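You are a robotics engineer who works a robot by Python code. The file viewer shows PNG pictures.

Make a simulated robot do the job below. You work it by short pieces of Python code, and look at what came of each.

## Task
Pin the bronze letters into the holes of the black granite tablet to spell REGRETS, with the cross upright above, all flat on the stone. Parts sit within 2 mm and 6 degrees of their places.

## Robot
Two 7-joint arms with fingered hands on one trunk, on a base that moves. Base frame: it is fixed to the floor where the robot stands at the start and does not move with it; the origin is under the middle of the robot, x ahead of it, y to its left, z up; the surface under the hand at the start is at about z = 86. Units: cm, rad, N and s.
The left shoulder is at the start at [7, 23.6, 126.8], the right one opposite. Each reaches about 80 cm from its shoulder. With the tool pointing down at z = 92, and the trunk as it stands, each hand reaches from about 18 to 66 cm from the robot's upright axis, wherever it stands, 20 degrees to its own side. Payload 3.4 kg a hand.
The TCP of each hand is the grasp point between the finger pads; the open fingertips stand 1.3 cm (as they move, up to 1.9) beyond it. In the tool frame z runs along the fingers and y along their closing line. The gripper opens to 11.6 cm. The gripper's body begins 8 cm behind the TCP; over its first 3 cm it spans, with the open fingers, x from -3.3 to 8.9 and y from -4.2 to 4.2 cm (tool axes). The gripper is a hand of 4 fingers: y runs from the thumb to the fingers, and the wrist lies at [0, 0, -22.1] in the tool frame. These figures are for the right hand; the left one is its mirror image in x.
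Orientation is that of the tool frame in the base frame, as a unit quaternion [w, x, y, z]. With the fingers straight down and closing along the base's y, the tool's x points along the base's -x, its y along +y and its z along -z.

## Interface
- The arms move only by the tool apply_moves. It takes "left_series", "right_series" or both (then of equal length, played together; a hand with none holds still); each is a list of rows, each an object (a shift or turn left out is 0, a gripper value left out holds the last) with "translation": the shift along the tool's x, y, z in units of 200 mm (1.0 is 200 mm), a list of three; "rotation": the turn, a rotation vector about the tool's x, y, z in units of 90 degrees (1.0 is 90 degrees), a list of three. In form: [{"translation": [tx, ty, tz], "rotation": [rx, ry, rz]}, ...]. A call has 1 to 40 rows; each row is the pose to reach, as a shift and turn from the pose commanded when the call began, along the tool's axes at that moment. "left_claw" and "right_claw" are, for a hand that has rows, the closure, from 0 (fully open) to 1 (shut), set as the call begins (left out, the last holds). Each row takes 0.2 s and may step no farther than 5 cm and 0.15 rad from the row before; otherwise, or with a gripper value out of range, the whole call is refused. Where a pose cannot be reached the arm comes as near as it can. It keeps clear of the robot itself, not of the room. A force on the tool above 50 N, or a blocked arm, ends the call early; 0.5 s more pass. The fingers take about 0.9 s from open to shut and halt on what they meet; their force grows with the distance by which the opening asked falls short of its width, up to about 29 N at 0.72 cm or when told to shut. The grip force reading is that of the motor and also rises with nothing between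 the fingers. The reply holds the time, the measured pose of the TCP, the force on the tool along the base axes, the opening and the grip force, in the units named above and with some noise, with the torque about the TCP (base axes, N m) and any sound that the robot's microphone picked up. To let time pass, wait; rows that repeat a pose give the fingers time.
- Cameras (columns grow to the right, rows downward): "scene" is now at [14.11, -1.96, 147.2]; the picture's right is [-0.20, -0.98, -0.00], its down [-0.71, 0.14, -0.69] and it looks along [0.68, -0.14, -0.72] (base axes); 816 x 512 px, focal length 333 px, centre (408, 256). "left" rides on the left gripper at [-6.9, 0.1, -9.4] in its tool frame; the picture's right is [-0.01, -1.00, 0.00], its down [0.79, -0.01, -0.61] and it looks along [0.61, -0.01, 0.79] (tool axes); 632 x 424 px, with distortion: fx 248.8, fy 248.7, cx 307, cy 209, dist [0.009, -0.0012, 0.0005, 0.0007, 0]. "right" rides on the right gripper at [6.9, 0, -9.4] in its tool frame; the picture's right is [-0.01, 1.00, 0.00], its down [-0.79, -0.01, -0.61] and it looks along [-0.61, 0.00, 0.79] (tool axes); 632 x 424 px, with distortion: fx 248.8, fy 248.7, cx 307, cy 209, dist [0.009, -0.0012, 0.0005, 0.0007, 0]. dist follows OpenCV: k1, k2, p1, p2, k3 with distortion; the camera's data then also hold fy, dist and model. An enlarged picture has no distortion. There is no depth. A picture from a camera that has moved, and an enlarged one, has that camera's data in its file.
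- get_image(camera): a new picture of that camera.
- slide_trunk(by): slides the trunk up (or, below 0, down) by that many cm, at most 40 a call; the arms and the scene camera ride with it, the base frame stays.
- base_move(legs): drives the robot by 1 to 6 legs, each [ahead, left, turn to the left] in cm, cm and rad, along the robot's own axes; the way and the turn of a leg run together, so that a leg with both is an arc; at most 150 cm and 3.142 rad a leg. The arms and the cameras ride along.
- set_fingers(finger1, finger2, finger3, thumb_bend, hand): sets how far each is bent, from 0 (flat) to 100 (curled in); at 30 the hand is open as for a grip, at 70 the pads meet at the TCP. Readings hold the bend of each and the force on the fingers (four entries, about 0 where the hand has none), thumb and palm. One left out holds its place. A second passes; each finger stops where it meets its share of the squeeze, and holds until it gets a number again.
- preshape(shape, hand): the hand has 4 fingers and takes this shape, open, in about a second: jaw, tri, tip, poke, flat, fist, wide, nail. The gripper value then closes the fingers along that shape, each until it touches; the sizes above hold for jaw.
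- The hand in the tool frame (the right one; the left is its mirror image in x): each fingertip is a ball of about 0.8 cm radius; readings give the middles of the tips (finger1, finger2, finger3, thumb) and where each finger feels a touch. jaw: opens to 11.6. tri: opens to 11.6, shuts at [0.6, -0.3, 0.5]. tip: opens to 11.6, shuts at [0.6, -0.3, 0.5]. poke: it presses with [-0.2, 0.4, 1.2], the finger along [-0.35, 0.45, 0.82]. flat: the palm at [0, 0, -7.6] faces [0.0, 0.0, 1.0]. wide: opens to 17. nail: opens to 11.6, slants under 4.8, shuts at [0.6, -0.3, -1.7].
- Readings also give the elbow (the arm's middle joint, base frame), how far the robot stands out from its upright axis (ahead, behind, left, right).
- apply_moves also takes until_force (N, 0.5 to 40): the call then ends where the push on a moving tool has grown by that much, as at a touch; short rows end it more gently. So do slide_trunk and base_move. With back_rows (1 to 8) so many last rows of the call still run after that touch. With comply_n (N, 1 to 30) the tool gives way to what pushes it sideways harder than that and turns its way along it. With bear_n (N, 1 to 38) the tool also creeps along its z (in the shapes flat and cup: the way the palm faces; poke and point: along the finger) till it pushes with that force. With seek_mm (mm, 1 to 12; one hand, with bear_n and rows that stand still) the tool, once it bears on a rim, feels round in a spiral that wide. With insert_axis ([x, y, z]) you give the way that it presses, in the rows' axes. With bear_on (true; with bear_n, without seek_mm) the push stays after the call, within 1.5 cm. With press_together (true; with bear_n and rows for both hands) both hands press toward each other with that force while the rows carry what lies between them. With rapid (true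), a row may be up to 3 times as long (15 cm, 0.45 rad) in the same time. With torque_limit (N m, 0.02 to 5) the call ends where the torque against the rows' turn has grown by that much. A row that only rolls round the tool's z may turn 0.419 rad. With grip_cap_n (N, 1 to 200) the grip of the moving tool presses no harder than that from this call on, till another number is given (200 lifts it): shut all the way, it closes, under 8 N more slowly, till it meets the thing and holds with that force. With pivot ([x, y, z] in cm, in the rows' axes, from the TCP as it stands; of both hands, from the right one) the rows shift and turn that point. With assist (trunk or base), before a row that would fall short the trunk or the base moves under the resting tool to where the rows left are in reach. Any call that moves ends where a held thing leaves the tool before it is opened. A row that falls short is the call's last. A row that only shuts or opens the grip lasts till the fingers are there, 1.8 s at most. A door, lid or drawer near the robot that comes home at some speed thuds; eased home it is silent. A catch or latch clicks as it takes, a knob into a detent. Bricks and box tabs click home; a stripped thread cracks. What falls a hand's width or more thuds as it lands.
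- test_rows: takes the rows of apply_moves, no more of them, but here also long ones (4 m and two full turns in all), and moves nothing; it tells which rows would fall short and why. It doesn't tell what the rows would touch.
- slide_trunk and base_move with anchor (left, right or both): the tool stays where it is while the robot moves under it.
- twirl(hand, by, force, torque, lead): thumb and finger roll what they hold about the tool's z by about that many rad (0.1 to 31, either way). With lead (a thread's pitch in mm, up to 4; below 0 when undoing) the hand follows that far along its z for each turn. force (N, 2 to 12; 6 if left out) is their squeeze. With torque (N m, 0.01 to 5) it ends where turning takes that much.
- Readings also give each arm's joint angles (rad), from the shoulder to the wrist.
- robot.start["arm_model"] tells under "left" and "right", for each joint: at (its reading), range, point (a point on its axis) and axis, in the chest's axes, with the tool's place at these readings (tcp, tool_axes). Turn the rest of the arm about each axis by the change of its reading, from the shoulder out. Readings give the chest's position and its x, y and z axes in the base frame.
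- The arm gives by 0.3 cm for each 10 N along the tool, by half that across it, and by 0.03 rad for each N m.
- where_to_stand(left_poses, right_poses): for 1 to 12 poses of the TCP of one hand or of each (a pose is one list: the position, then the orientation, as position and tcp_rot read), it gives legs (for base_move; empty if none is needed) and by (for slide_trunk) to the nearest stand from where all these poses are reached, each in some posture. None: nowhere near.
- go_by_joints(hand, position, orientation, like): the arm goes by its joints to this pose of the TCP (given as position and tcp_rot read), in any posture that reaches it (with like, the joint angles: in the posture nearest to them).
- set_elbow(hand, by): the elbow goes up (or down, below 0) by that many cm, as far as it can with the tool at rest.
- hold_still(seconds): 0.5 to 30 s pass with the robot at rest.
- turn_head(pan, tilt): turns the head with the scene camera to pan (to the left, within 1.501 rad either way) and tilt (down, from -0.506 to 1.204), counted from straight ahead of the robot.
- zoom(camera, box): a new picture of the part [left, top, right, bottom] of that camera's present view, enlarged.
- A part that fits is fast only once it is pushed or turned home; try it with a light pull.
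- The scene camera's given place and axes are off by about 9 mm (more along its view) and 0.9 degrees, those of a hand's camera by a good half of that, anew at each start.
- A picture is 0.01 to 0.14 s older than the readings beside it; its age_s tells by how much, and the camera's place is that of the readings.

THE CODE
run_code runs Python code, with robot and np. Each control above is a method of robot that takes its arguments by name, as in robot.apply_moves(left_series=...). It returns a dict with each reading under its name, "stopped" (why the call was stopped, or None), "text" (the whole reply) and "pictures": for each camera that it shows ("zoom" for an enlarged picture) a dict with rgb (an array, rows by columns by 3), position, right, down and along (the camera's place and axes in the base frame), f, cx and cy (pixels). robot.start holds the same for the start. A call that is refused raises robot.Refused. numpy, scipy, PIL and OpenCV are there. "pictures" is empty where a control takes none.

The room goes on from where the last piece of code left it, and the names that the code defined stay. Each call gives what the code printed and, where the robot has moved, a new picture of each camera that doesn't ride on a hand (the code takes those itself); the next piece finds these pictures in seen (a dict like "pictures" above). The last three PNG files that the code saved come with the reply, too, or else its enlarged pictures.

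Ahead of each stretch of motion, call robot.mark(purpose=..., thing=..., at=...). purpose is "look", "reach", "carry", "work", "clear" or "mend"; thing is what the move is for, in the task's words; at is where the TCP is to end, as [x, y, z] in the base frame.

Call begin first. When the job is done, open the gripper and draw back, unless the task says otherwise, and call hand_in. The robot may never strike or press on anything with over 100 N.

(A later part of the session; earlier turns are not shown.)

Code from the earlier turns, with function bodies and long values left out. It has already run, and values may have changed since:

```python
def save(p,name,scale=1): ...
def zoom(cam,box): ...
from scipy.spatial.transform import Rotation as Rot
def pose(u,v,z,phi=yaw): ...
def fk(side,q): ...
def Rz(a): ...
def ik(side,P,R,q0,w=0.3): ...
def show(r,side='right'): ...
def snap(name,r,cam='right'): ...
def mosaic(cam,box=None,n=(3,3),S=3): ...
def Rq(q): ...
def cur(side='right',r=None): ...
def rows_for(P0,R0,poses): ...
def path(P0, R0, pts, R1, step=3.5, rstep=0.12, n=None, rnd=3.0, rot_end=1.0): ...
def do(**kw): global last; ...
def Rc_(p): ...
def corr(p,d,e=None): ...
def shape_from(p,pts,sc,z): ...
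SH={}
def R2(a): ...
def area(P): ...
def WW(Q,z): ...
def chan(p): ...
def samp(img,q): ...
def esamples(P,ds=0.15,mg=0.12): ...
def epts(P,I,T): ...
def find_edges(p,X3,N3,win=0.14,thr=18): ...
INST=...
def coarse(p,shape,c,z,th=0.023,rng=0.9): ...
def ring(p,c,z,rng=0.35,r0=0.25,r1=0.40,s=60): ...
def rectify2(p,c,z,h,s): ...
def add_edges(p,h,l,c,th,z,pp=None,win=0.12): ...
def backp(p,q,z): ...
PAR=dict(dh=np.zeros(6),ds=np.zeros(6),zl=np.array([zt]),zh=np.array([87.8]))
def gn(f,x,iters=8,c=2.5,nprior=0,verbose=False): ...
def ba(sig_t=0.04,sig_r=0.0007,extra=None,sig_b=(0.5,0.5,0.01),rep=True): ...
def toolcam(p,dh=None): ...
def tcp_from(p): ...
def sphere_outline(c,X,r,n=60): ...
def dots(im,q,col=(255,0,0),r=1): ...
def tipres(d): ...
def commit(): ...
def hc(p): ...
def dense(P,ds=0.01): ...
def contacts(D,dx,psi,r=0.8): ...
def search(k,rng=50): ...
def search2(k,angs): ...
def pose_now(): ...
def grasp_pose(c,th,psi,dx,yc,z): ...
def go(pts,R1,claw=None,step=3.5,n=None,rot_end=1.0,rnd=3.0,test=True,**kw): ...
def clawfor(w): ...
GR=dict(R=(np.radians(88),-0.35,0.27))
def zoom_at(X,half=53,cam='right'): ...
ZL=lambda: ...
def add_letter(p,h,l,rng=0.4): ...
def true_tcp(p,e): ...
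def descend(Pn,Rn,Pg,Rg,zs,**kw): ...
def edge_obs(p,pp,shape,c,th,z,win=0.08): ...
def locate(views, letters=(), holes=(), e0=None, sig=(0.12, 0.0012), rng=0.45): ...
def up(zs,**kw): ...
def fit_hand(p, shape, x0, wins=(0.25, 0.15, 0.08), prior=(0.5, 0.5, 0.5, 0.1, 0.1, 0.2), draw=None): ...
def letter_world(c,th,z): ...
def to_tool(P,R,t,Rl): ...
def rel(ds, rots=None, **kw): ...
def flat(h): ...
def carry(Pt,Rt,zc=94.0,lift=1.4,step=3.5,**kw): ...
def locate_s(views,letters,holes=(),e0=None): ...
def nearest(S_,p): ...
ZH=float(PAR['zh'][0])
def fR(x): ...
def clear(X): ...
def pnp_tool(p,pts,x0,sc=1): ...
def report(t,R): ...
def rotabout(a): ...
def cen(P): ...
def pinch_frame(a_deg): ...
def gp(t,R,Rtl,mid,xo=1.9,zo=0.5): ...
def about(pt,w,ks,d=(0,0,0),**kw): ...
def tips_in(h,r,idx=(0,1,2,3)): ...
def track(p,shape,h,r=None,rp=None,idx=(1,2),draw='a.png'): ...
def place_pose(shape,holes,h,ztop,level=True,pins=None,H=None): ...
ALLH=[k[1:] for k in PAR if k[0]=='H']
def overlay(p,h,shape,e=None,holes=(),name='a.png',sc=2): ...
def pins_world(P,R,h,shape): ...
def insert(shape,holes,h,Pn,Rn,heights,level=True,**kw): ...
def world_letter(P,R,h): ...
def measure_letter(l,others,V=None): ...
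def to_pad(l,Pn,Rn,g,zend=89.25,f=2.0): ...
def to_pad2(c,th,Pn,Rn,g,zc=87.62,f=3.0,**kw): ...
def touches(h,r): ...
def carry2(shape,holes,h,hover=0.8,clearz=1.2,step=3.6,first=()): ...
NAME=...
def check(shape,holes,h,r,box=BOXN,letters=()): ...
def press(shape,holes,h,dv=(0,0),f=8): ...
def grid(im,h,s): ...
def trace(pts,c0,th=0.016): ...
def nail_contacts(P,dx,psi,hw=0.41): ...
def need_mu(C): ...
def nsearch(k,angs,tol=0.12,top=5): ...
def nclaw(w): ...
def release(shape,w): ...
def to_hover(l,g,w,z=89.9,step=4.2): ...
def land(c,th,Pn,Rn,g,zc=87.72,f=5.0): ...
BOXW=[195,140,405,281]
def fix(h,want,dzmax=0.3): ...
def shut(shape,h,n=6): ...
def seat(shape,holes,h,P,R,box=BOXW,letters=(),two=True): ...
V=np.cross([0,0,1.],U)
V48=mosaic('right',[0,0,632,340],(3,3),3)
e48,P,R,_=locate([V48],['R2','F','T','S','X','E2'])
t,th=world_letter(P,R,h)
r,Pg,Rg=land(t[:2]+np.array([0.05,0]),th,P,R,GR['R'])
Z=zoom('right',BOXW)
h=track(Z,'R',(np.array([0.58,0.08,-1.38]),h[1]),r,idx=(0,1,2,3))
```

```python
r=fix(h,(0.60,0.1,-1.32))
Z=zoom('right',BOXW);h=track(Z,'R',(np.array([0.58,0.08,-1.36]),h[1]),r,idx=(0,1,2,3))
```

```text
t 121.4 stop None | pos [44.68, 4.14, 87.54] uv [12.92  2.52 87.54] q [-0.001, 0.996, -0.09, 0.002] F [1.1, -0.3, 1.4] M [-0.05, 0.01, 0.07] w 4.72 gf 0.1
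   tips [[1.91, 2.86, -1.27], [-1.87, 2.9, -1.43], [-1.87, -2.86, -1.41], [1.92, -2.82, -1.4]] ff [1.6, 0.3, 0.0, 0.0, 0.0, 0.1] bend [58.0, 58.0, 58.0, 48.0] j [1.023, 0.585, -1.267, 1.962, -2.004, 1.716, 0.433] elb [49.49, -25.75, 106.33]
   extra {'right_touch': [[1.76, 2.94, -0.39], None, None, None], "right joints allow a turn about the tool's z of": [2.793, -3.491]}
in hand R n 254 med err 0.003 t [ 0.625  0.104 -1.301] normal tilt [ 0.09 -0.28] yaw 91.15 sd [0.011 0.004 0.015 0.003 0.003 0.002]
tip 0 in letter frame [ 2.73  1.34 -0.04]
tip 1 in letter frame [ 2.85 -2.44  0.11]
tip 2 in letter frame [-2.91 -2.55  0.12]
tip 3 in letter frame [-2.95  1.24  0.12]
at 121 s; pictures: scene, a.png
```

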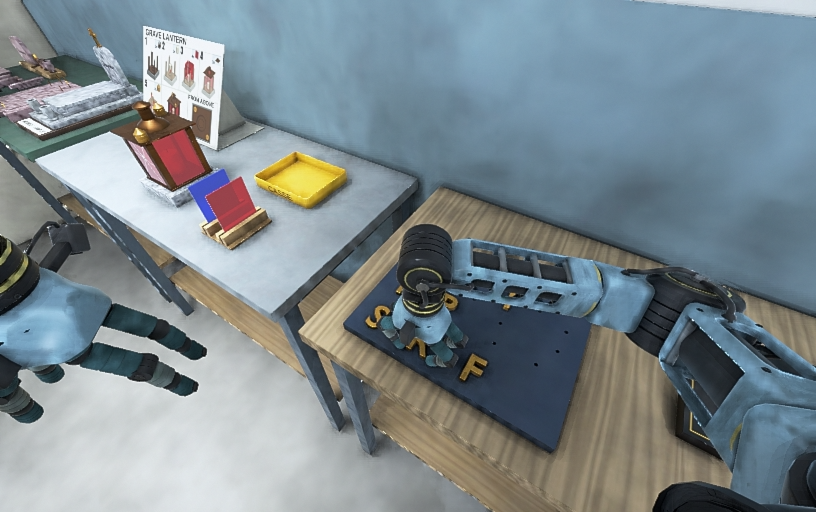

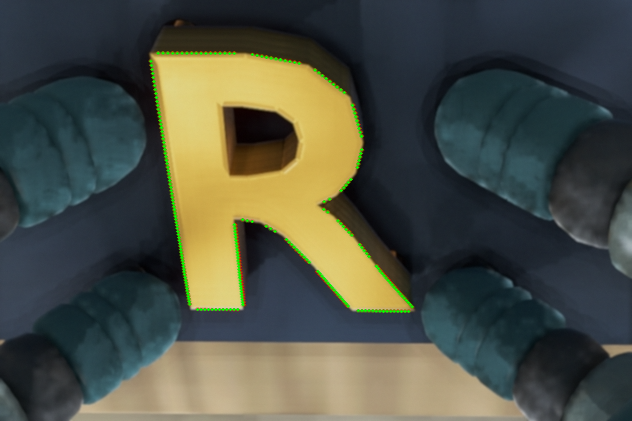

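```python
r,h=shut('R',h)
```

```text
t 123.7 stop None | pos [44.56, 4.22, 87.74] uv [12.87  2.39 87.74] q [-0.003, 0.996, -0.091, 0.002] F [-0.5, 0.5, 5.3] M [-0.02, -0.08, -0.02] w 2.51 gf 6.8
   tips [[1.86, 1.32, -1.77], [-1.88, 2.07, -1.89], [-1.93, -2.13, -1.8], [1.93, -1.96, -1.89]] ff [4.6, 1.9, 2.2, 0.1, 4.7, 0.0] bend [72.0, 65.0, 65.0, 48.0] j [1.025, 0.585, -1.267, 1.963, -2.004, 1.716, 0.435] elb [49.38, -26.08, 106.53]
   extra {'left_mean force': [0.04, -0.09, -0.07], 'right_mean force': [-0.17, -0.12, 1.84], 'right_touch': [[1.65, 1.12, -1.11], [-1.84, 1.88, -1.17], [-1.59, -1.85, -0.95], [1.66, -1.75, -1.07]], "right joints allow a turn about the tool's z of": [2.793, -3.491]}
in hand R n 187 med err 0.005 t [ 0.717  0.128 -1.179] normal tilt [-0.05 -0.29] yaw 93.34 sd [0.017 0.008 0.029 0.004 0.006 0.003]
tip 0 in letter frame [1.13 1.21 0.58]
tip 1 in letter frame [ 2.09 -2.48  0.7 ]
tip 2 in letter frame [-2.1  -2.77  0.63]
tip 3 in letter frame [-2.15  1.09  0.72]
touch 0 [ 0.94  0.99 -0.08] from tip [-0.21 -0.2   0.66]
touch 1 [ 1.9  -2.45 -0.02] from tip [ 0.04 -0.19  0.72]
touch 2 [-1.84 -2.42 -0.22] from tip [0.34 0.28 0.85]
touch 3 [-1.93  0.83 -0.1 ] from tip [-0.27  0.21  0.82]
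at 124 s; pictures: scene, a.png
```

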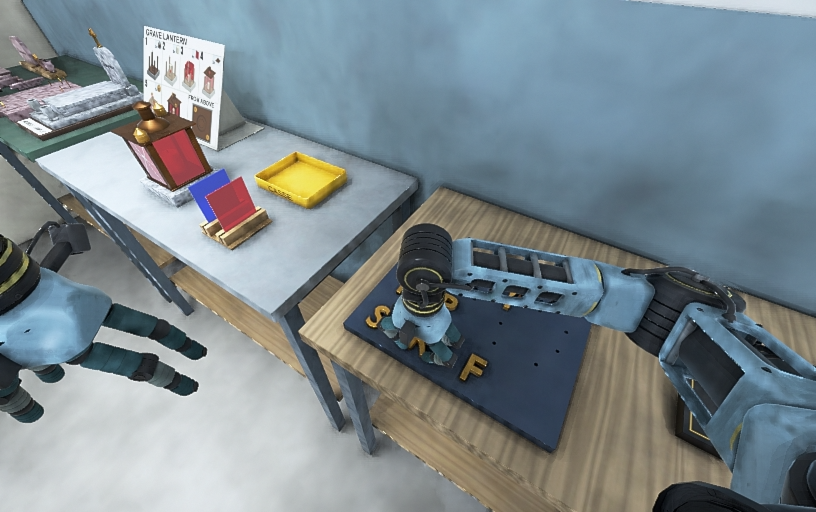

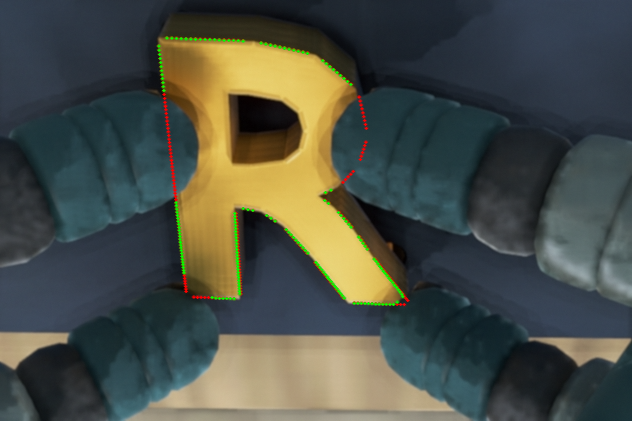

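```python
P0,R0=pose_now();robot.mark(purpose='mend',thing=NAME['R'],at=[float(x) for x in P0+0.2*V])
d=0.2*V+np.array([0,0,0.05]);w_=np.array([0,0,np.radians(-4.0)])
r=rel([d*0,d*0.4,d,d],[w_*0,w_*0.5,w_,w_],right_claw=nclaw(4.65))
Z=zoom('right',BOXW);h=track(Z,'R',(np.array([0.52,0.1,-1.3]),Rot.from_rotvec([0,0,np.radians(-4)]).as_matrix()@h[1]),r,idx=(0,1,2,3))
```

```text
t 126.2 stop None | pos [44.73, 4.12, 87.61] uv [12.93  2.57 87.61] q [-0.001, 0.992, -0.124, 0.001] F [0.3, 0.1, 0.6] M [-0.03, -0.01, -0.01] w 4.58 gf 0.1
   tips [[1.88, 2.81, -1.44], [-1.84, 2.84, -1.39], [-1.89, -2.8, -1.38], [1.9, -2.8, -1.43]] ff [0.0, 0.2, 0.1, 0.0, 0.1, 0.1] bend [59.0, 58.0, 59.0, 48.0] j [1.016, 0.581, -1.26, 1.957, -2.007, 1.721, 0.494] elb [49.4, -26.06, 106.44]
   extra {"right joints allow a turn about the tool's z of": [2.618, -3.491]}
in hand R n 253 med err 0.003 t [ 0.559  0.116 -1.331] normal tilt [ 0.08 -0.13] yaw 89.37 sd [0.011 0.004 0.015 0.003 0.003 0.002]
tip 0 in letter frame [2.71 1.29 0.1 ]
tip 1 in letter frame [ 2.7  -2.43  0.05]
tip 2 in letter frame [-2.94 -2.42  0.05]
tip 3 in letter frame [-2.9   1.37  0.11]
at 126 s; pictures: scene, a.png
```

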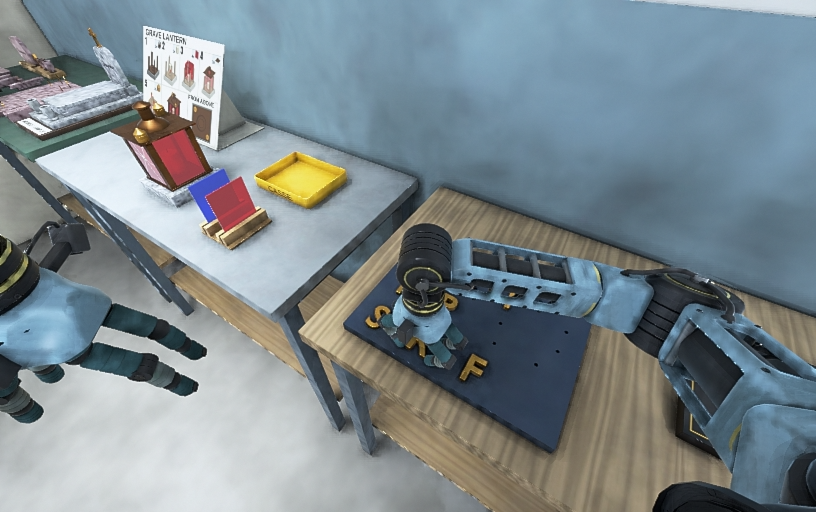

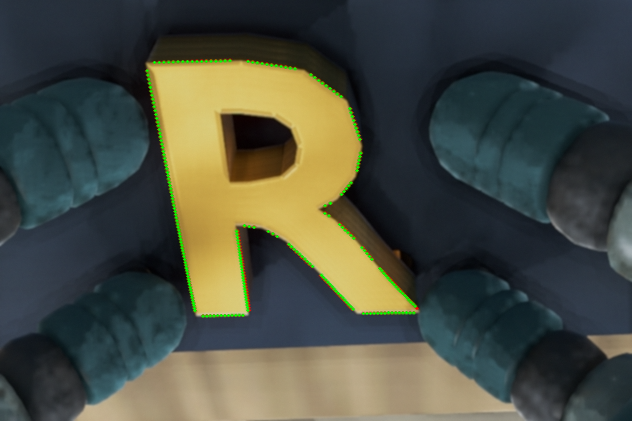

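```python
P0,R0=pose_now();robot.mark(purpose='reach',thing=NAME['R'],at=[float(x) for x in P0])
r,h=shut('R',h)
```

```text
t 128.2 stop None | pos [44.75, 4.16, 87.66] uv [12.89  2.58 87.66] q [-0.002, 0.992, -0.124, 0.001] F [-0.2, -0.8, 4.2] M [0.08, 0.01, 0.04] w 2.81 gf 5.1
   tips [[1.89, 1.32, -1.9], [-1.97, 2.52, -1.63], [-1.95, -2.12, -1.85], [1.91, -2.09, -1.9]] ff [1.7, 2.1, 3.2, 0.0, 1.5, 0.0] bend [73.0, 62.0, 66.0, 48.0] j [1.018, 0.585, -1.258, 1.96, -2.005, 1.721, 0.496] elb [49.28, -25.77, 106.42]
   extra {'left_mean force': [0.04, 0.08, -0.21], 'right_mean force': [-0.24, 0.03, 1.14], 'right_touch': [[1.63, 0.89, -1.03], [-1.82, 1.97, -1.2], [-1.78, -1.9, -1.11], [1.9, -1.92, -1.19]], "right joints allow a turn about the tool's z of": [2.618, -3.491]}
in hand R n 188 med err 0.005 t [ 0.564  0.044 -1.189] normal tilt [-0.03 -0.2 ] yaw 89.72 sd [0.016 0.007 0.026 0.004 0.005 0.003]
tip 0 in letter frame [1.29 1.32 0.71]
tip 1 in letter frame [ 2.47 -2.55  0.43]
tip 2 in letter frame [-2.17 -2.5   0.67]
tip 3 in letter frame [-2.12  1.36  0.72]
touch 0 [ 0.85  1.06 -0.16] from tip [-0.26 -0.43  0.87]
touch 1 [ 1.91 -2.39  0.01] from tip [ 0.15 -0.55  0.43]
touch 2 [-1.96 -2.33 -0.07] from tip [0.17 0.22 0.74]
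touch 3 [-1.96  1.35  0.01] from tip [-0.01  0.17  0.71]
at 128 s; pictures: scene, a.png
```

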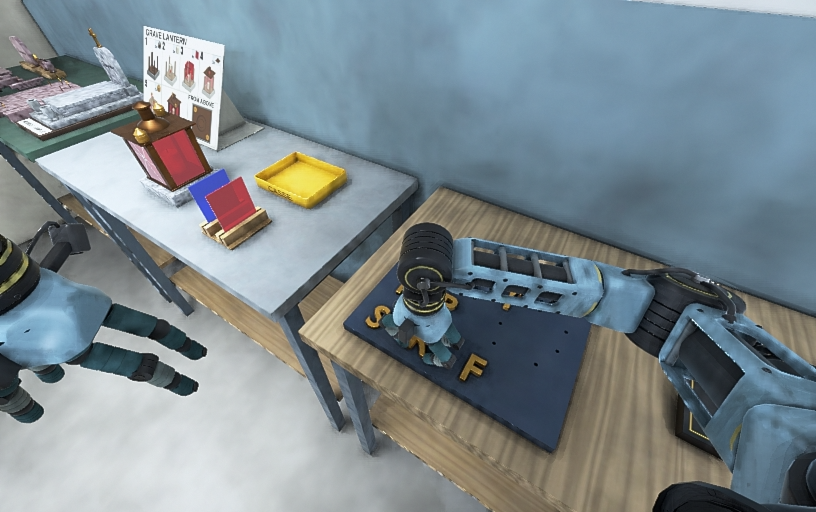

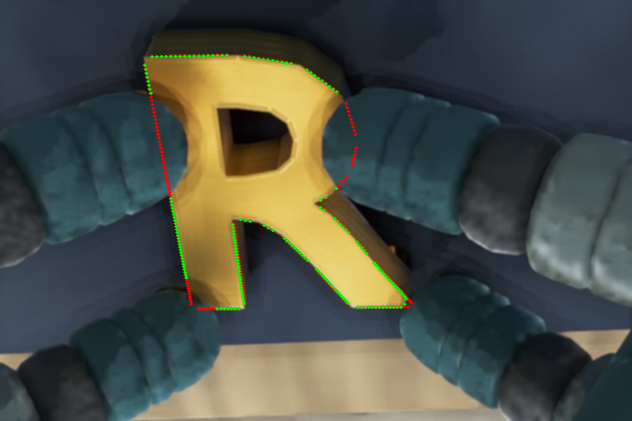

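```python
print(r['text'][:1500])
r,h=shut('R',h,n=3)
```

```text
time: 128.2
left_position: [20.32, 27.08, 108.34]
left_tcp_rot: [-0.001, -0.271, 0.963, 0.0]
left_contact_force: [-0.2, 0.9, -0.5]
left_mean force: [0.04, 0.08, -0.21]
left_moment: [0.03, 0.0, 0.02]
left_grip_width: 11.57
left_gripper_force: 0.1
left_shape: jaw
left_bend: [30.0, 30.0, 30.0, 30.0]
left_finger forces: [0.1, 0.0, 0.0, 0.0, 0.0, 0.0]
left_fingertips: [[-1.88, 6.58, 0.48], [1.93, 6.58, 0.52], [1.92, -6.57, 0.48], [-1.83, -6.65, 0.56]]
left_joint angles: [1.782, 1.307, -1.297, 2.388, -1.173, 1.85, -0.426]
left_elbow: [-5.49, 41.27, 121.11]
right_position: [44.75, 4.16, 87.66]
right_tcp_rot: [-0.002, 0.992, -0.124, 0.001]
right_contact_force: [-0.2, -0.8, 4.2]
right_mean force: [-0.24, 0.03, 1.14]
right_moment: [0.08, 0.01, 0.04]
right_grip_width: 2.81
right_gripper_force: 5.1
right_shape: nail
right_bend: [73.0, 62.0, 66.0, 48.0]
right_finger forces: [1.7, 2.1, 3.2, 0.0, 1.5, 0.0]
right_fingertips: [[1.89, 1.32, -1.9], [-1.97, 2.52, -1.63], [-1.95, -2.12, -1.85], [1.91, -2.09, -1.9]]
right_touch: [[1.63, 0.89, -1.03], [-1.82, 1.97, -1.2], [-1.78, -1.9, -1.11], [1.9, -1.92, -1.19]]
right_joint angles: [1.018, 0.585, -1.258, 1.96, -2.005, 1.721, 0.496]
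right_elbow: [49.28, -25.77, 106.42]
right joints allow a turn about the tool's z of: [2.618, -3.491]
trunk travel left (down, up): [-69.1, 24.9]
robot x, y, heading: [6.3, -9.76, 0.546]
stands out: [47.2, 26.3, 55.9, 43.0]
chest position: [6.57, -9.44, 118.5]
chest axes: [[0.8539, 0.5205, -0.0017], [-0.5205, 0.8539, -
t 129.4 stop None | pos [44.76, 4.2, 87.7] uv [12.84  2.59 87.7 ] q [-0.001, 0.992, -0.125, 0.001] F [0.2, -0.3, 6.5] M [-0.02, 0.0, 0.01] w 2.48 gf 14.8
   tips [[1.89, 1.35, -1.87], [-1.97, 2.19, -1.82], [-1.86, -2.03, -1.89], [1.83, -2.16, -1.75]] ff [12.4, 8.7, 10.1, 0.0, 11.2, 0.0] bend [72.0, 65.0, 66.0, 48.0] j [1.019, 0.583, -1.257, 1.957, -2.002, 1.724, 0.496] elb [49.44, -26.16, 106.4]
   extra {'left_mean force': [-0.32, -0.07, -0.03], 'right_mean force': [-0.32, -0.59, 4.47], 'right_touch': [[1.6, 0.97, -1.0], [-1.91, 2.04, -0.98], [-1.57, -1.82, -0.98], [1.93, -1.83, -1.06]], "right joints allow a turn about the tool's z of": [2.618, -3.491]}
in hand R n 181 med err 0.005 t [ 0.56   0.09  -1.137] normal tilt [-0.04  0.11] yaw 89.74 sd [0.018 0.008 0.03  0.004 0.006 0.003]
tip 0 in letter frame [1.26 1.32 0.74]
tip 1 in letter frame [ 2.09 -2.54  0.69]
tip 2 in letter frame [-2.13 -2.41  0.75]
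tip 3 in letter frame [-2.25  1.28  0.61]
touch 0 [ 0.89  1.04 -0.14] from tip [-0.29 -0.38  0.87]
touch 1 [ 1.94 -2.48 -0.15] from tip [ 0.06 -0.15  0.84]
touch 2 [-1.92 -2.12 -0.16] from tip [0.29 0.21 0.91]
touch 3 [-1.91  1.38 -0.08] from tip [0.1  0.33 0.69]
at 129 s; pictures: scene, a.png
```

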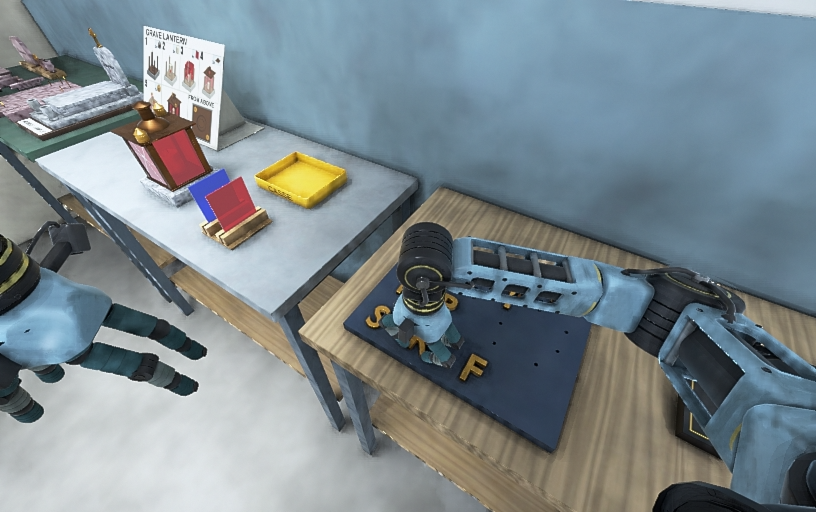

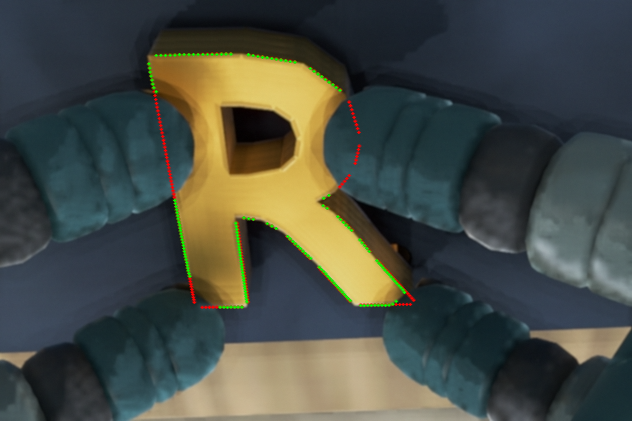

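```python
Pt=place_pose('R',['t4','b4'],h,ZH+0.85)[0];robot.mark(purpose='carry',thing=NAME['R'],at=[float(x) for x in Pt])
r=rel([[0,0,.2],[0,0,.55],[0,0,.9],[0,0,1.1]])
Z=zoom('right',BOXW);h=track(Z,'R',h,r,idx=(0,1,2,3));touches(h,r)
overlay(zoom('right',[240,135,346,206]),h,'R',name='b.png',sc=1)
```

```text
t 130.7 stop None | pos [44.87, 4.21, 88.81] uv [12.81  2.69 88.81] q [-0.001, 0.992, -0.126, 0.003] F [-0.5, -1.4, -1.0] M [-0.04, 0.01, 0.03] w 2.39 gf 22.5
   tips [[1.87, 1.32, -1.67], [-1.89, 2.17, -1.74], [-1.86, -2.03, -1.89], [1.91, -2.02, -1.96]] ff [20.8, 14.1, 16.7, 0.0, 17.6, 0.1] bend [72.0, 64.0, 67.0, 48.0] j [1.033, 0.579, -1.248, 1.97, -1.99, 1.744, 0.506] elb [49.6, -25.87, 106.98]
   extra {'right_touch': [[1.6, 1.12, -0.94], [-1.8, 2.08, -0.76], [-1.59, -1.86, -0.97], [1.94, -1.73, -1.05]], "right joints allow a turn about the tool's z of": [2.618, -3.491]}
in hand R n 179 med err 0.005 t [ 0.56   0.152 -1.086] normal tilt [-0.43  2.21] yaw 89.71 sd [0.018 0.008 0.03  0.004 0.006 0.003]
tip 0 in letter frame [1.15 1.31 0.62]
tip 1 in letter frame [ 1.98 -2.45  0.75]
tip 2 in letter frame [-2.22 -2.4   0.74]
tip 3 in letter frame [-2.2   1.37  0.78]
touch 0 [ 0.98  1.03 -0.12] from tip [-0.27 -0.2   0.73]
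touch 1 [ 1.93 -2.37 -0.23] from tip [ 0.09 -0.09  0.98]
touch 2 [-2.02 -2.14 -0.18] from tip [0.27 0.17 0.92]
touch 3 [-1.87  1.39 -0.12] from tip [0.03 0.29 0.91]
at 131 s; pictures: scene, a.png, b.png
```

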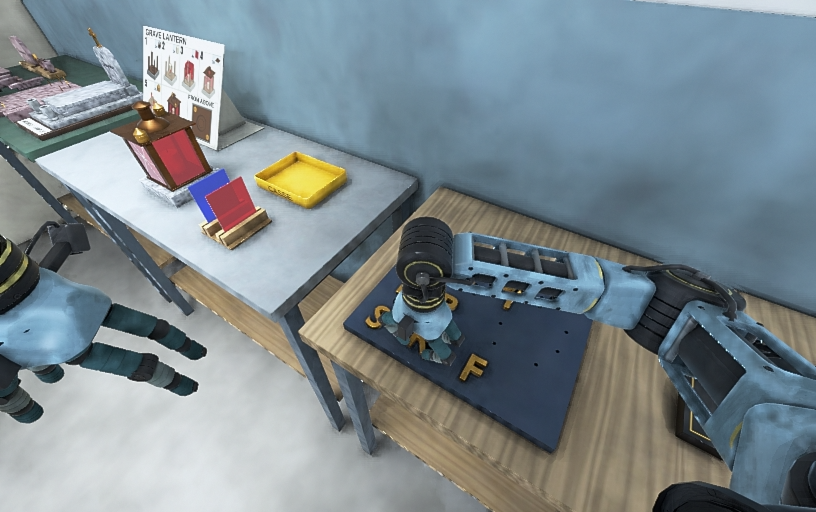

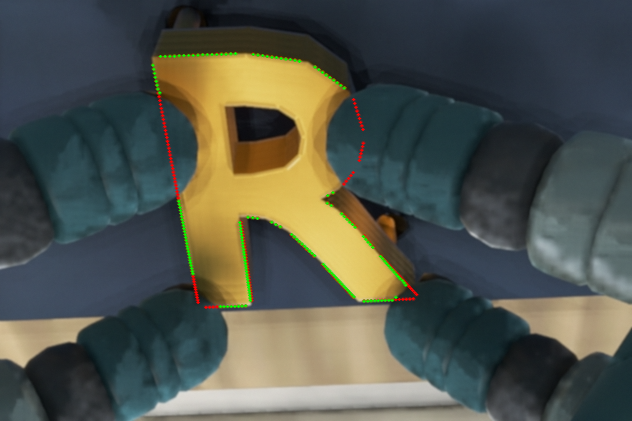

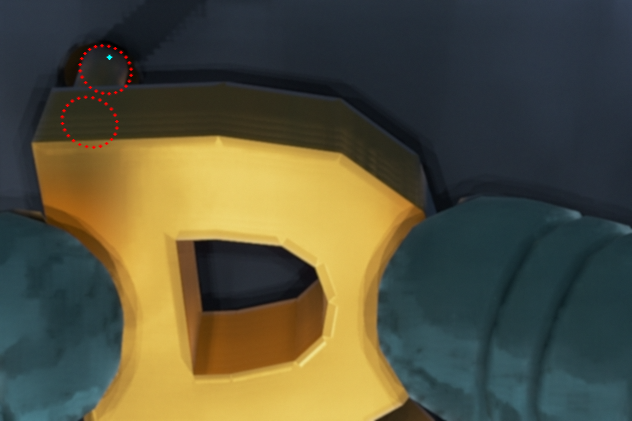

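```python
r=carry2('R',['t4','b4'],h,first=(0.25,0.6),step=4.0)
h,P,R,e,V49=check('R',['t4','b4'],h,r,BOXW);e49=e;touches(h,r);tips_in(h,r)
```

```text
t 136.8 stop None | pos [50.5, -58.21, 89.62] uv [72.55 21.63 89.62] q [0.016, 0.995, -0.102, -0.005] F [0.8, -0.6, -0.6] M [-0.02, -0.03, -0.03] w 2.32 gf 21.9
   tips [[1.93, 1.29, -1.79], [-1.92, 2.22, -1.62], [-1.84, -1.99, -1.79], [1.9, -2.01, -1.87]] ff [21.0, 13.2, 15.8, 0.0, 18.2, 0.0] bend [72.0, 64.0, 67.0, 48.0] j [1.023, 2.3, -1.651, 1.763, -1.307, 1.042, -1.436] elb [24.55, -52.03, 126.81]
   extra {'right_touch': [[1.61, 1.03, -0.84], [-1.81, 1.99, -0.67], [-1.46, -1.77, -1.1], [2.01, -1.82, -1.03]], "right joints allow a turn about the tool's z of": [5.934, -1.571]}
in hand R n 180 med err 0.004 t [ 0.587  0.115 -1.005] normal tilt [-0.85  2.15] yaw 89.49 sd [0.018 0.008 0.029 0.004 0.005 0.003]
locate [] ['t7', 't4', 't6', 'c2', 't5'] e [-0.225  0.311  0.038 -0.     0.    -0.001] rms 0.3 tcp [72.374 21.4   89.781] sd [0.017 0.017 0.019]
pins - holes [[-0.32, -0.02, 0.51], [-0.29, -0.0, 0.47]]
touch 0 [ 0.93  1.01 -0.15] from tip [-0.32 -0.26  0.95]
touch 1 [ 1.86 -2.42 -0.23] from tip [ 0.11 -0.23  0.95]
touch 2 [-1.91 -2.03  0.05] from tip [0.38 0.22 0.69]
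touch 3 [-1.92  1.44 -0.07] from tip [0.11 0.19 0.84]
tip 0 in letter frame [1.16 1.34 0.81]
tip 1 in letter frame [ 2.06 -2.52  0.73]
tip 2 in letter frame [-2.15 -2.4   0.74]
tip 3 in letter frame [-2.14  1.34  0.77]
at 137 s; pictures: scene, a.png, b.png
```

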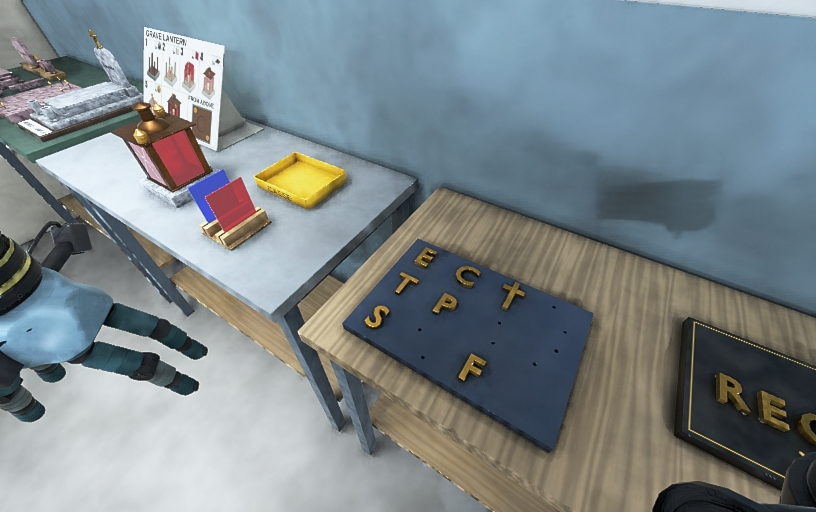

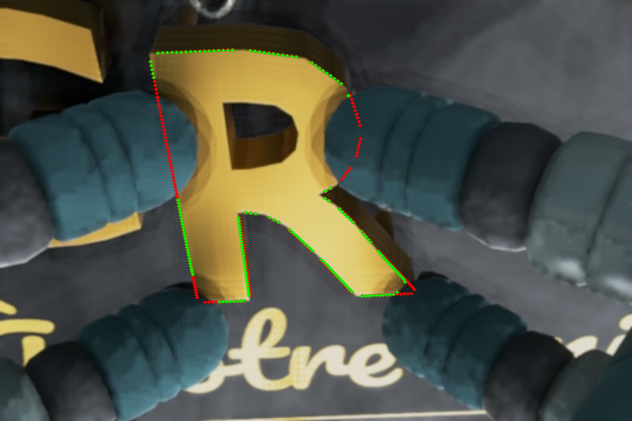

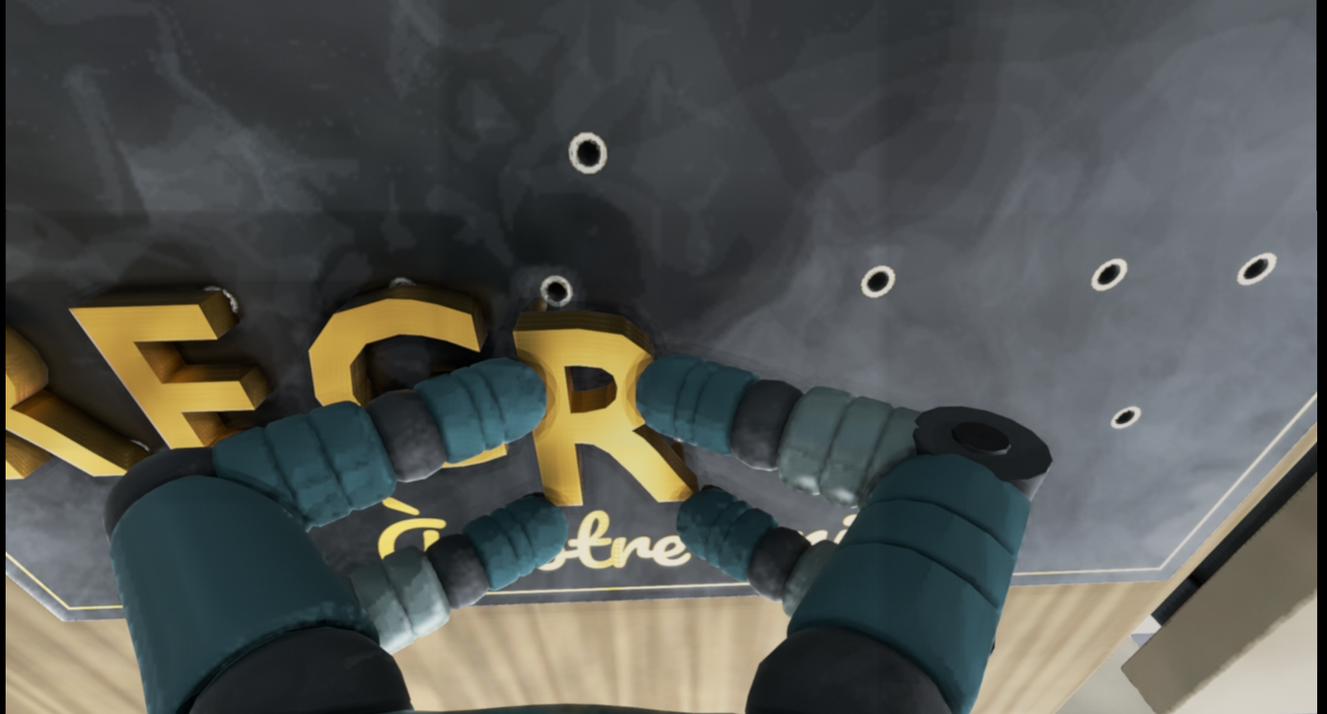

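```python
r,h,P,R,t=seat('R',['t4','b4'],h,P,R)
```

```text
t 137.7 stop None | pos [50.41, -58.61, 89.67] uv [72.96 21.63 89.67] q [0.019, 0.995, -0.101, -0.01] F [0.1, 0.5, -0.6] M [0.0, 0.01, 0.01] w 2.32 gf 21.9
   tips [[1.93, 1.29, -1.79], [-1.92, 2.22, -1.62], [-1.84, -1.99, -1.79], [1.9, -2.01, -1.87]] ff [21.2, 13.1, 15.9, 0.0, 18.5, 0.1] bend [72.0, 64.0, 67.0, 48.0] j [1.019, 2.288, -1.651, 1.74, -1.302, 1.051, -1.449] elb [24.62, -52.37, 126.58]
   extra {'right_touch': [[1.57, 1.07, -0.88], [-1.69, 1.98, -0.65], [-1.52, -1.85, -1.1], [1.93, -1.83, -1.07]], "right joints allow a turn about the tool's z of": [5.934, -1.571]}
in hand R n 181 med err 0.005 t [ 0.587  0.114 -1.004] normal tilt [-0.84  2.15] yaw 89.48 sd [0.018 0.008 0.029 0.004 0.005 0.003]
locate [] ['t7', 't6', 'c2', 't5'] e [-0.047  0.186  0.059 -0.     0.     0.   ] rms 0.31 tcp [72.767 21.504 89.694] sd [0.018 0.018 0.021]
pins - holes [[0.08, 0.07, 0.39], [0.1, 0.09, 0.4]]
t 140.9 stop stopped in row 13 (right hand): the force on the tool changed by as much as was asked; the commanded pose now lies on the row's line, as far along as the tool got | pos [50.36, -58.39, 87.89] uv [72.76 21.53 87.89] q [0.018, 0.994, -0.106, -0.009] F [-0.6, 0.9, 1.1] M [0.02, 0.0, 0.05] w 2.32 gf 21.9
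   tips [[1.93, 1.29, -1.79], [-1.92, 2.22, -1.62], [-1.84, -1.99, -1.79], [1.9, -2.01, -1.87]] ff [22.9, 12.8, 17.2, 0.1, 20.1, 0.0] bend [72.0, 64.0, 67.0, 48.0] j [1.018, 2.258, -1.696, 1.728, -1.307, 1.002, -1.435] elb [25.43, -52.46, 126.31]
   extra {'right_touch': [[1.56, 0.97, -0.79], [-1.74, 1.95, -0.68], [-1.5, -1.85, -0.93], [1.96, -1.86, -1.0]], "right joints allow a turn about the tool's z of": [5.934, -1.571], 'stopped in row 13 (right hand)': "the force on the tool changed by as much as was asked; the commanded pose now lies on the row's line, as far along as the tool got"}
in hand R n 181 med err 0.005 t [ 0.595  0.115 -1.021] normal tilt [-1.11  2.07] yaw 89.44 sd [0.018 0.008 0.03  0.004 0.005 0.003]
locate [] ['t6', 'c2', 't5'] e [-0.087  0.272  0.033  0.     0.    -0.001] rms 0.31 tcp [72.688 21.386 88.014] sd [0.017 0.017 0.021]
pins - holes [[0.02, -0.02, -1.27], [0.02, -0.02, -1.27]]
letter at [72.762 22.001 89.028] yaw 0.89 tilt [-0.06 -0.08]
at 141 s; pictures: scene, a.png, b.png
```

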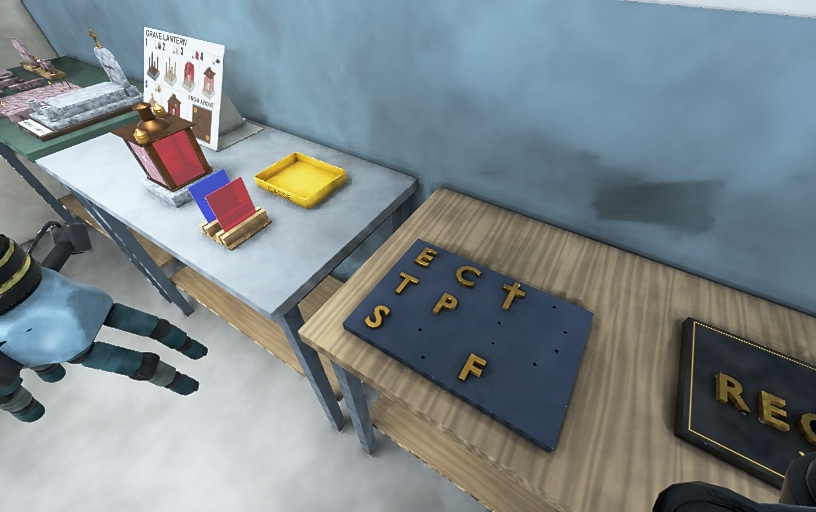

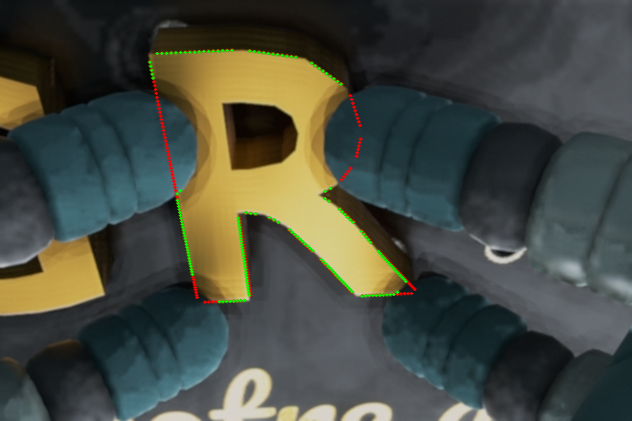

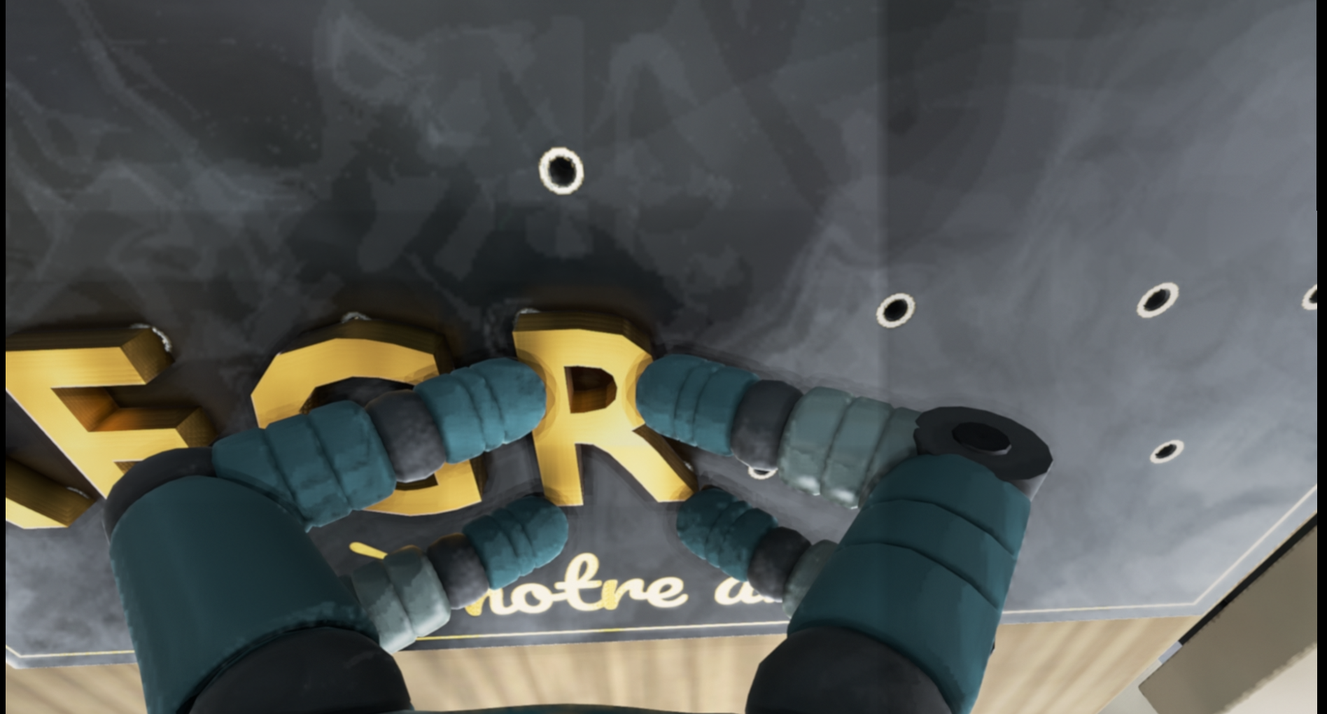

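```python
def hover_look(l,g,w,marks):
    r=to_hover(l,g,w)
    Vw=mosaic('right',[0,0,632,340],(3,3),3)
    e,P,R,_=locate([Vw],marks);sh=INST[l][0]
    h=track(zoom('right',[205,110,395,237]),sh,to_tool(P,R,*letter_world(PAR['I'+l][:2],PAR['I'+l][2],ZL())))
    t,th=world_letter(P,R,h);save(Vw,'b.png',0.7)
    return r,h,P,R,t,th,Vw,e
r=release('R',4.45)
r,h,P,R,t,th,V50,e50=hover_look('E2',GR['E'],4.2,['E2','T','X'])
```

```text
t 143.0 stop None | pos [50.35, -58.31, 90.14] uv [72.68 21.5  90.14] q [0.018, 0.994, -0.107, -0.011] F [0.5, 0.1, 0.0] M [-0.03, -0.01, 0.02] w 4.47 gf 0.1
   tips [[1.86, 2.63, -1.53], [-1.93, 2.81, -1.42], [-1.94, -2.69, -1.4], [1.94, -2.82, -1.44]] ff [0.0, 0.1, 0.0, 0.0, 0.0, 0.1] bend [59.0, 59.0, 59.0, 48.0] j [1.002, 2.3, -1.634, 1.758, -1.293, 1.052, -1.435] elb [24.7, -52.33, 127.15]
   extra {"right joints allow a turn about the tool's z of": [5.934, -1.571]}
t 148.7 stop None | pos [64.16, 9.04, 89.84] uv [ 3.94 20.49 89.84] q [0.001, 0.995, -0.102, 0.001] F [0.1, 0.8, -0.2] M [0.01, -0.01, 0.03] w 4.22 gf 0.0
   tips [[1.83, 2.56, -1.56], [-1.86, 2.71, -1.52], [-1.88, -2.7, -1.51], [1.89, -2.68, -1.49]] ff [0.0, 0.1, 0.0, 0.0, 0.1, 0.0] bend [60.0, 60.0, 60.0, 48.0] j [1.25, 0.333, -1.19, 1.044, -1.974, 1.639, -0.183] elb [50.03, -18.04, 111.28]
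   extra {"right joints allow a turn about the tool's z of": [3.316, -2.793]}
   cam-tcp uv [ 3.957 20.417 89.941] err [ 0.331 -0.17   0.041] rot err [-0.06 -0.23 -0.01]
locate [('E2', 204), ('T', 159), ('X', 66)] [] e [-0.076 -0.211  0.148 -0.002 -0.001 -0.001] rms 0.15 tcp [ 4.192 20.398 90.083] sd [0.01  0.015 0.017]
in hand E n 335 med err 0.003 t [ 0.177 -0.55   1.021] normal tilt [0.42 0.02] yaw 89.96 sd [0.013 0.005 0.022 0.004 0.003 0.002]
letter at [ 3.642 20.573 89.061] yaw 0.79 tilt [-0.11  0.12]
at 149 s; pictures: scene, a.png, b.png
```

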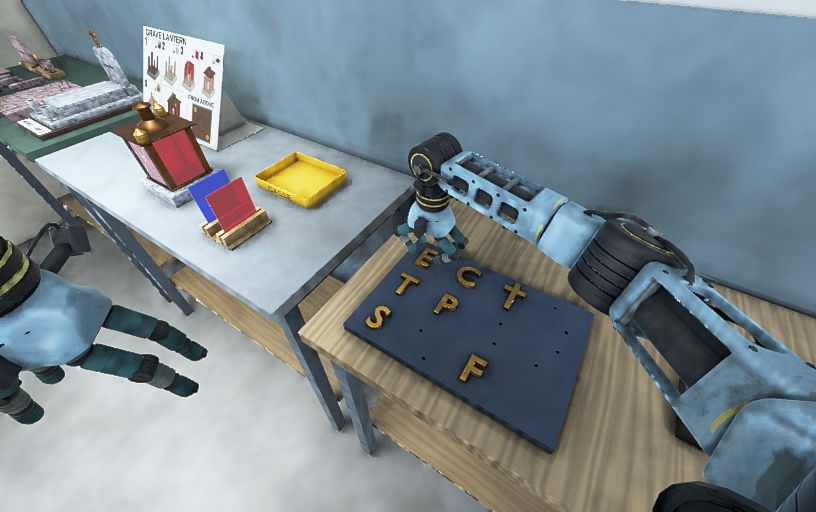

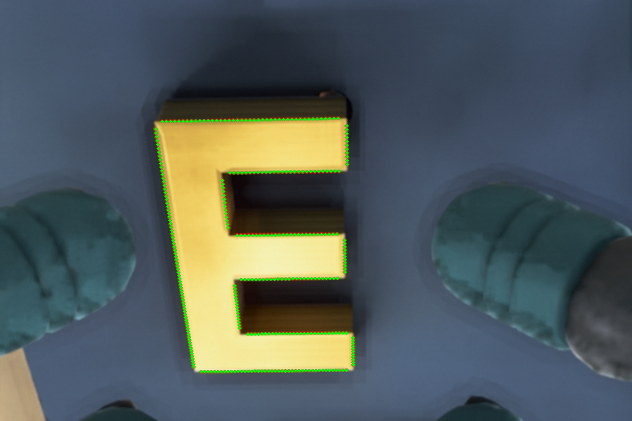

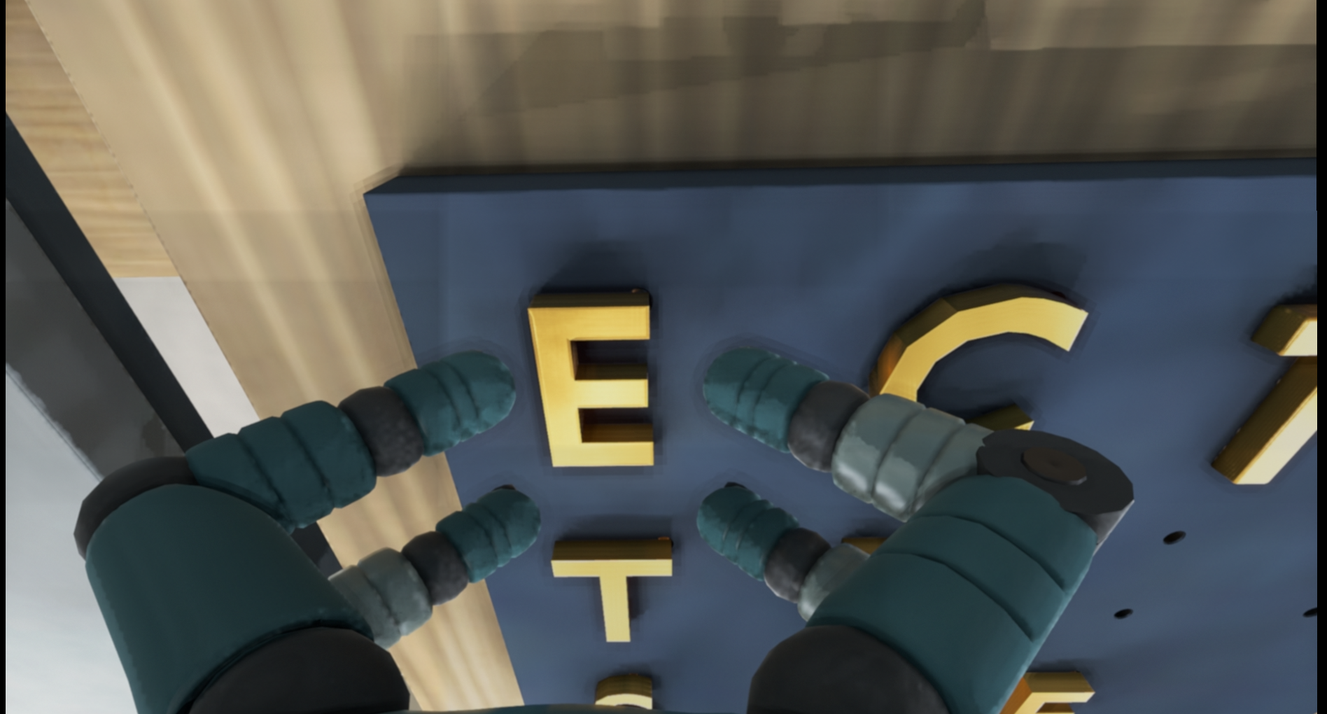

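```python
r,Pg,Rg=land(t[:2]+0.55*np.array([0.33,-0.17]),th,P,R,GR['E'])
Z=zoom('right',BOXW);h=track(Z,'E',(np.array([0.0,0.0,-1.38]),h[1]),r,idx=(0,1,2,3))
```

```text
t 150.9 stop None | pos [64.59, 9.63, 87.48] uv [ 3.27 20.78 87.48] q [-0.002, 0.995, -0.102, 0.0] F [0.0, 0.1, 0.0] M [0.0, 0.0, -0.01] w 4.22 gf 0.0
   tips [[1.83, 2.56, -1.56], [-1.86, 2.71, -1.52], [-1.88, -2.7, -1.51], [1.89, -2.68, -1.49]] ff [0.1, 0.0, 0.1, 0.0, 0.0, 0.0] bend [60.0, 60.0, 60.0, 48.0] j [1.23, 0.291, -1.206, 0.946, -1.984, 1.578, -0.227] elb [49.49, -17.17, 110.8]
   extra {"right joints allow a turn about the tool's z of": [3.316, -2.793]}
in hand E n 335 med err 0.003 t [-0.268 -0.    -1.443] normal tilt [ 0.01 -0.17] yaw 89.98 sd [0.011 0.003 0.013 0.003 0.002 0.001]
tip 0 in letter frame [2.56 2.1  0.11]
tip 1 in letter frame [ 2.71 -1.59  0.07]
tip 2 in letter frame [-2.7  -1.61  0.07]
tip 3 in letter frame [-2.68  2.16  0.06]
at 151 s; pictures: scene, a.png
```

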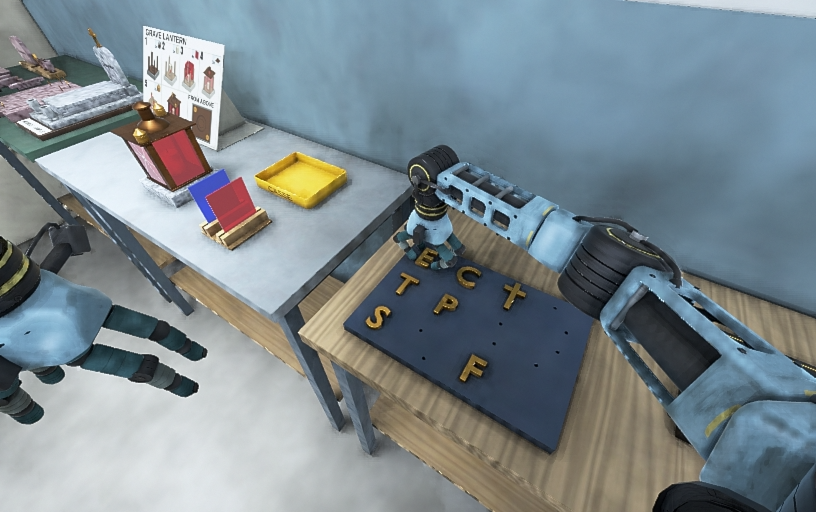

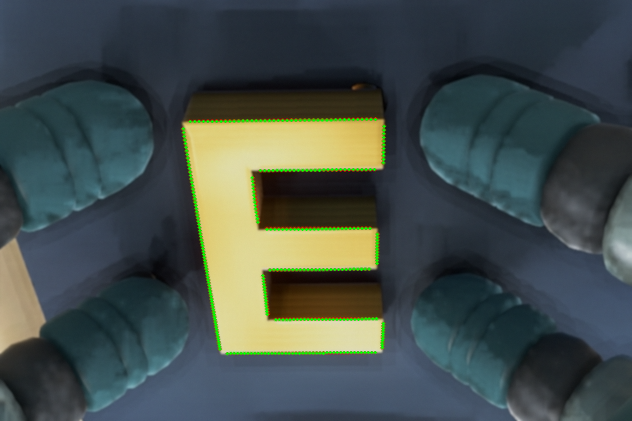

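```python
r,h=shut('E',h,n=7)
print(r['right_gripper_force'])
```

```text
t 153.2 stop None | pos [64.71, 9.55, 87.7] uv [ 3.32 20.92 87.7 ] q [-0.002, 0.995, -0.101, 0.0] F [0.4, -1.4, 4.0] M [0.02, 0.01, 0.03] w 2.05 gf 22.3
   tips [[1.86, 1.59, -1.87], [-1.93, 1.65, -1.9], [-1.88, -1.63, -1.82], [1.93, -1.59, -1.87]] ff [16.9, 17.1, 17.1, 0.1, 15.3, 0.1] bend [70.0, 70.0, 70.0, 48.0] j [1.232, 0.291, -1.206, 0.944, -1.984, 1.581, -0.229] elb [49.49, -17.17, 110.8]
   extra {'left_mean force': [-0.03, 0.0, 0.22], 'right_mean force': [0.13, -0.29, 2.58], 'right_touch': [[1.73, 1.33, -1.03], [-2.07, 1.51, -1.1], [-1.81, -1.44, -1.08], [1.71, -1.45, -1.16]], "right joints allow a turn about the tool's z of": [3.316, -2.793]}
in hand E n 229 med err 0.003 t [-0.278  0.053 -1.247] normal tilt [ 0.11 -0.31] yaw 90.09 sd [0.018 0.005 0.023 0.007 0.003 0.005]
tip 0 in letter frame [1.54 2.14 0.62]
tip 1 in letter frame [ 1.6  -1.65  0.64]
tip 2 in letter frame [-1.68 -1.61  0.58]
tip 3 in letter frame [-1.64  2.2   0.64]
touch 0 [ 1.27  2.01 -0.22] from tip [-0.13 -0.26  0.84]
touch 1 [ 1.46 -1.79 -0.16] from tip [-0.14 -0.14  0.8 ]
touch 2 [-1.49 -1.53 -0.16] from tip [0.07 0.19 0.74]
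touch 3 [-1.51  1.99 -0.08] from tip [-0.22  0.14  0.71]
22.3
at 153 s; pictures: scene, a.png
```

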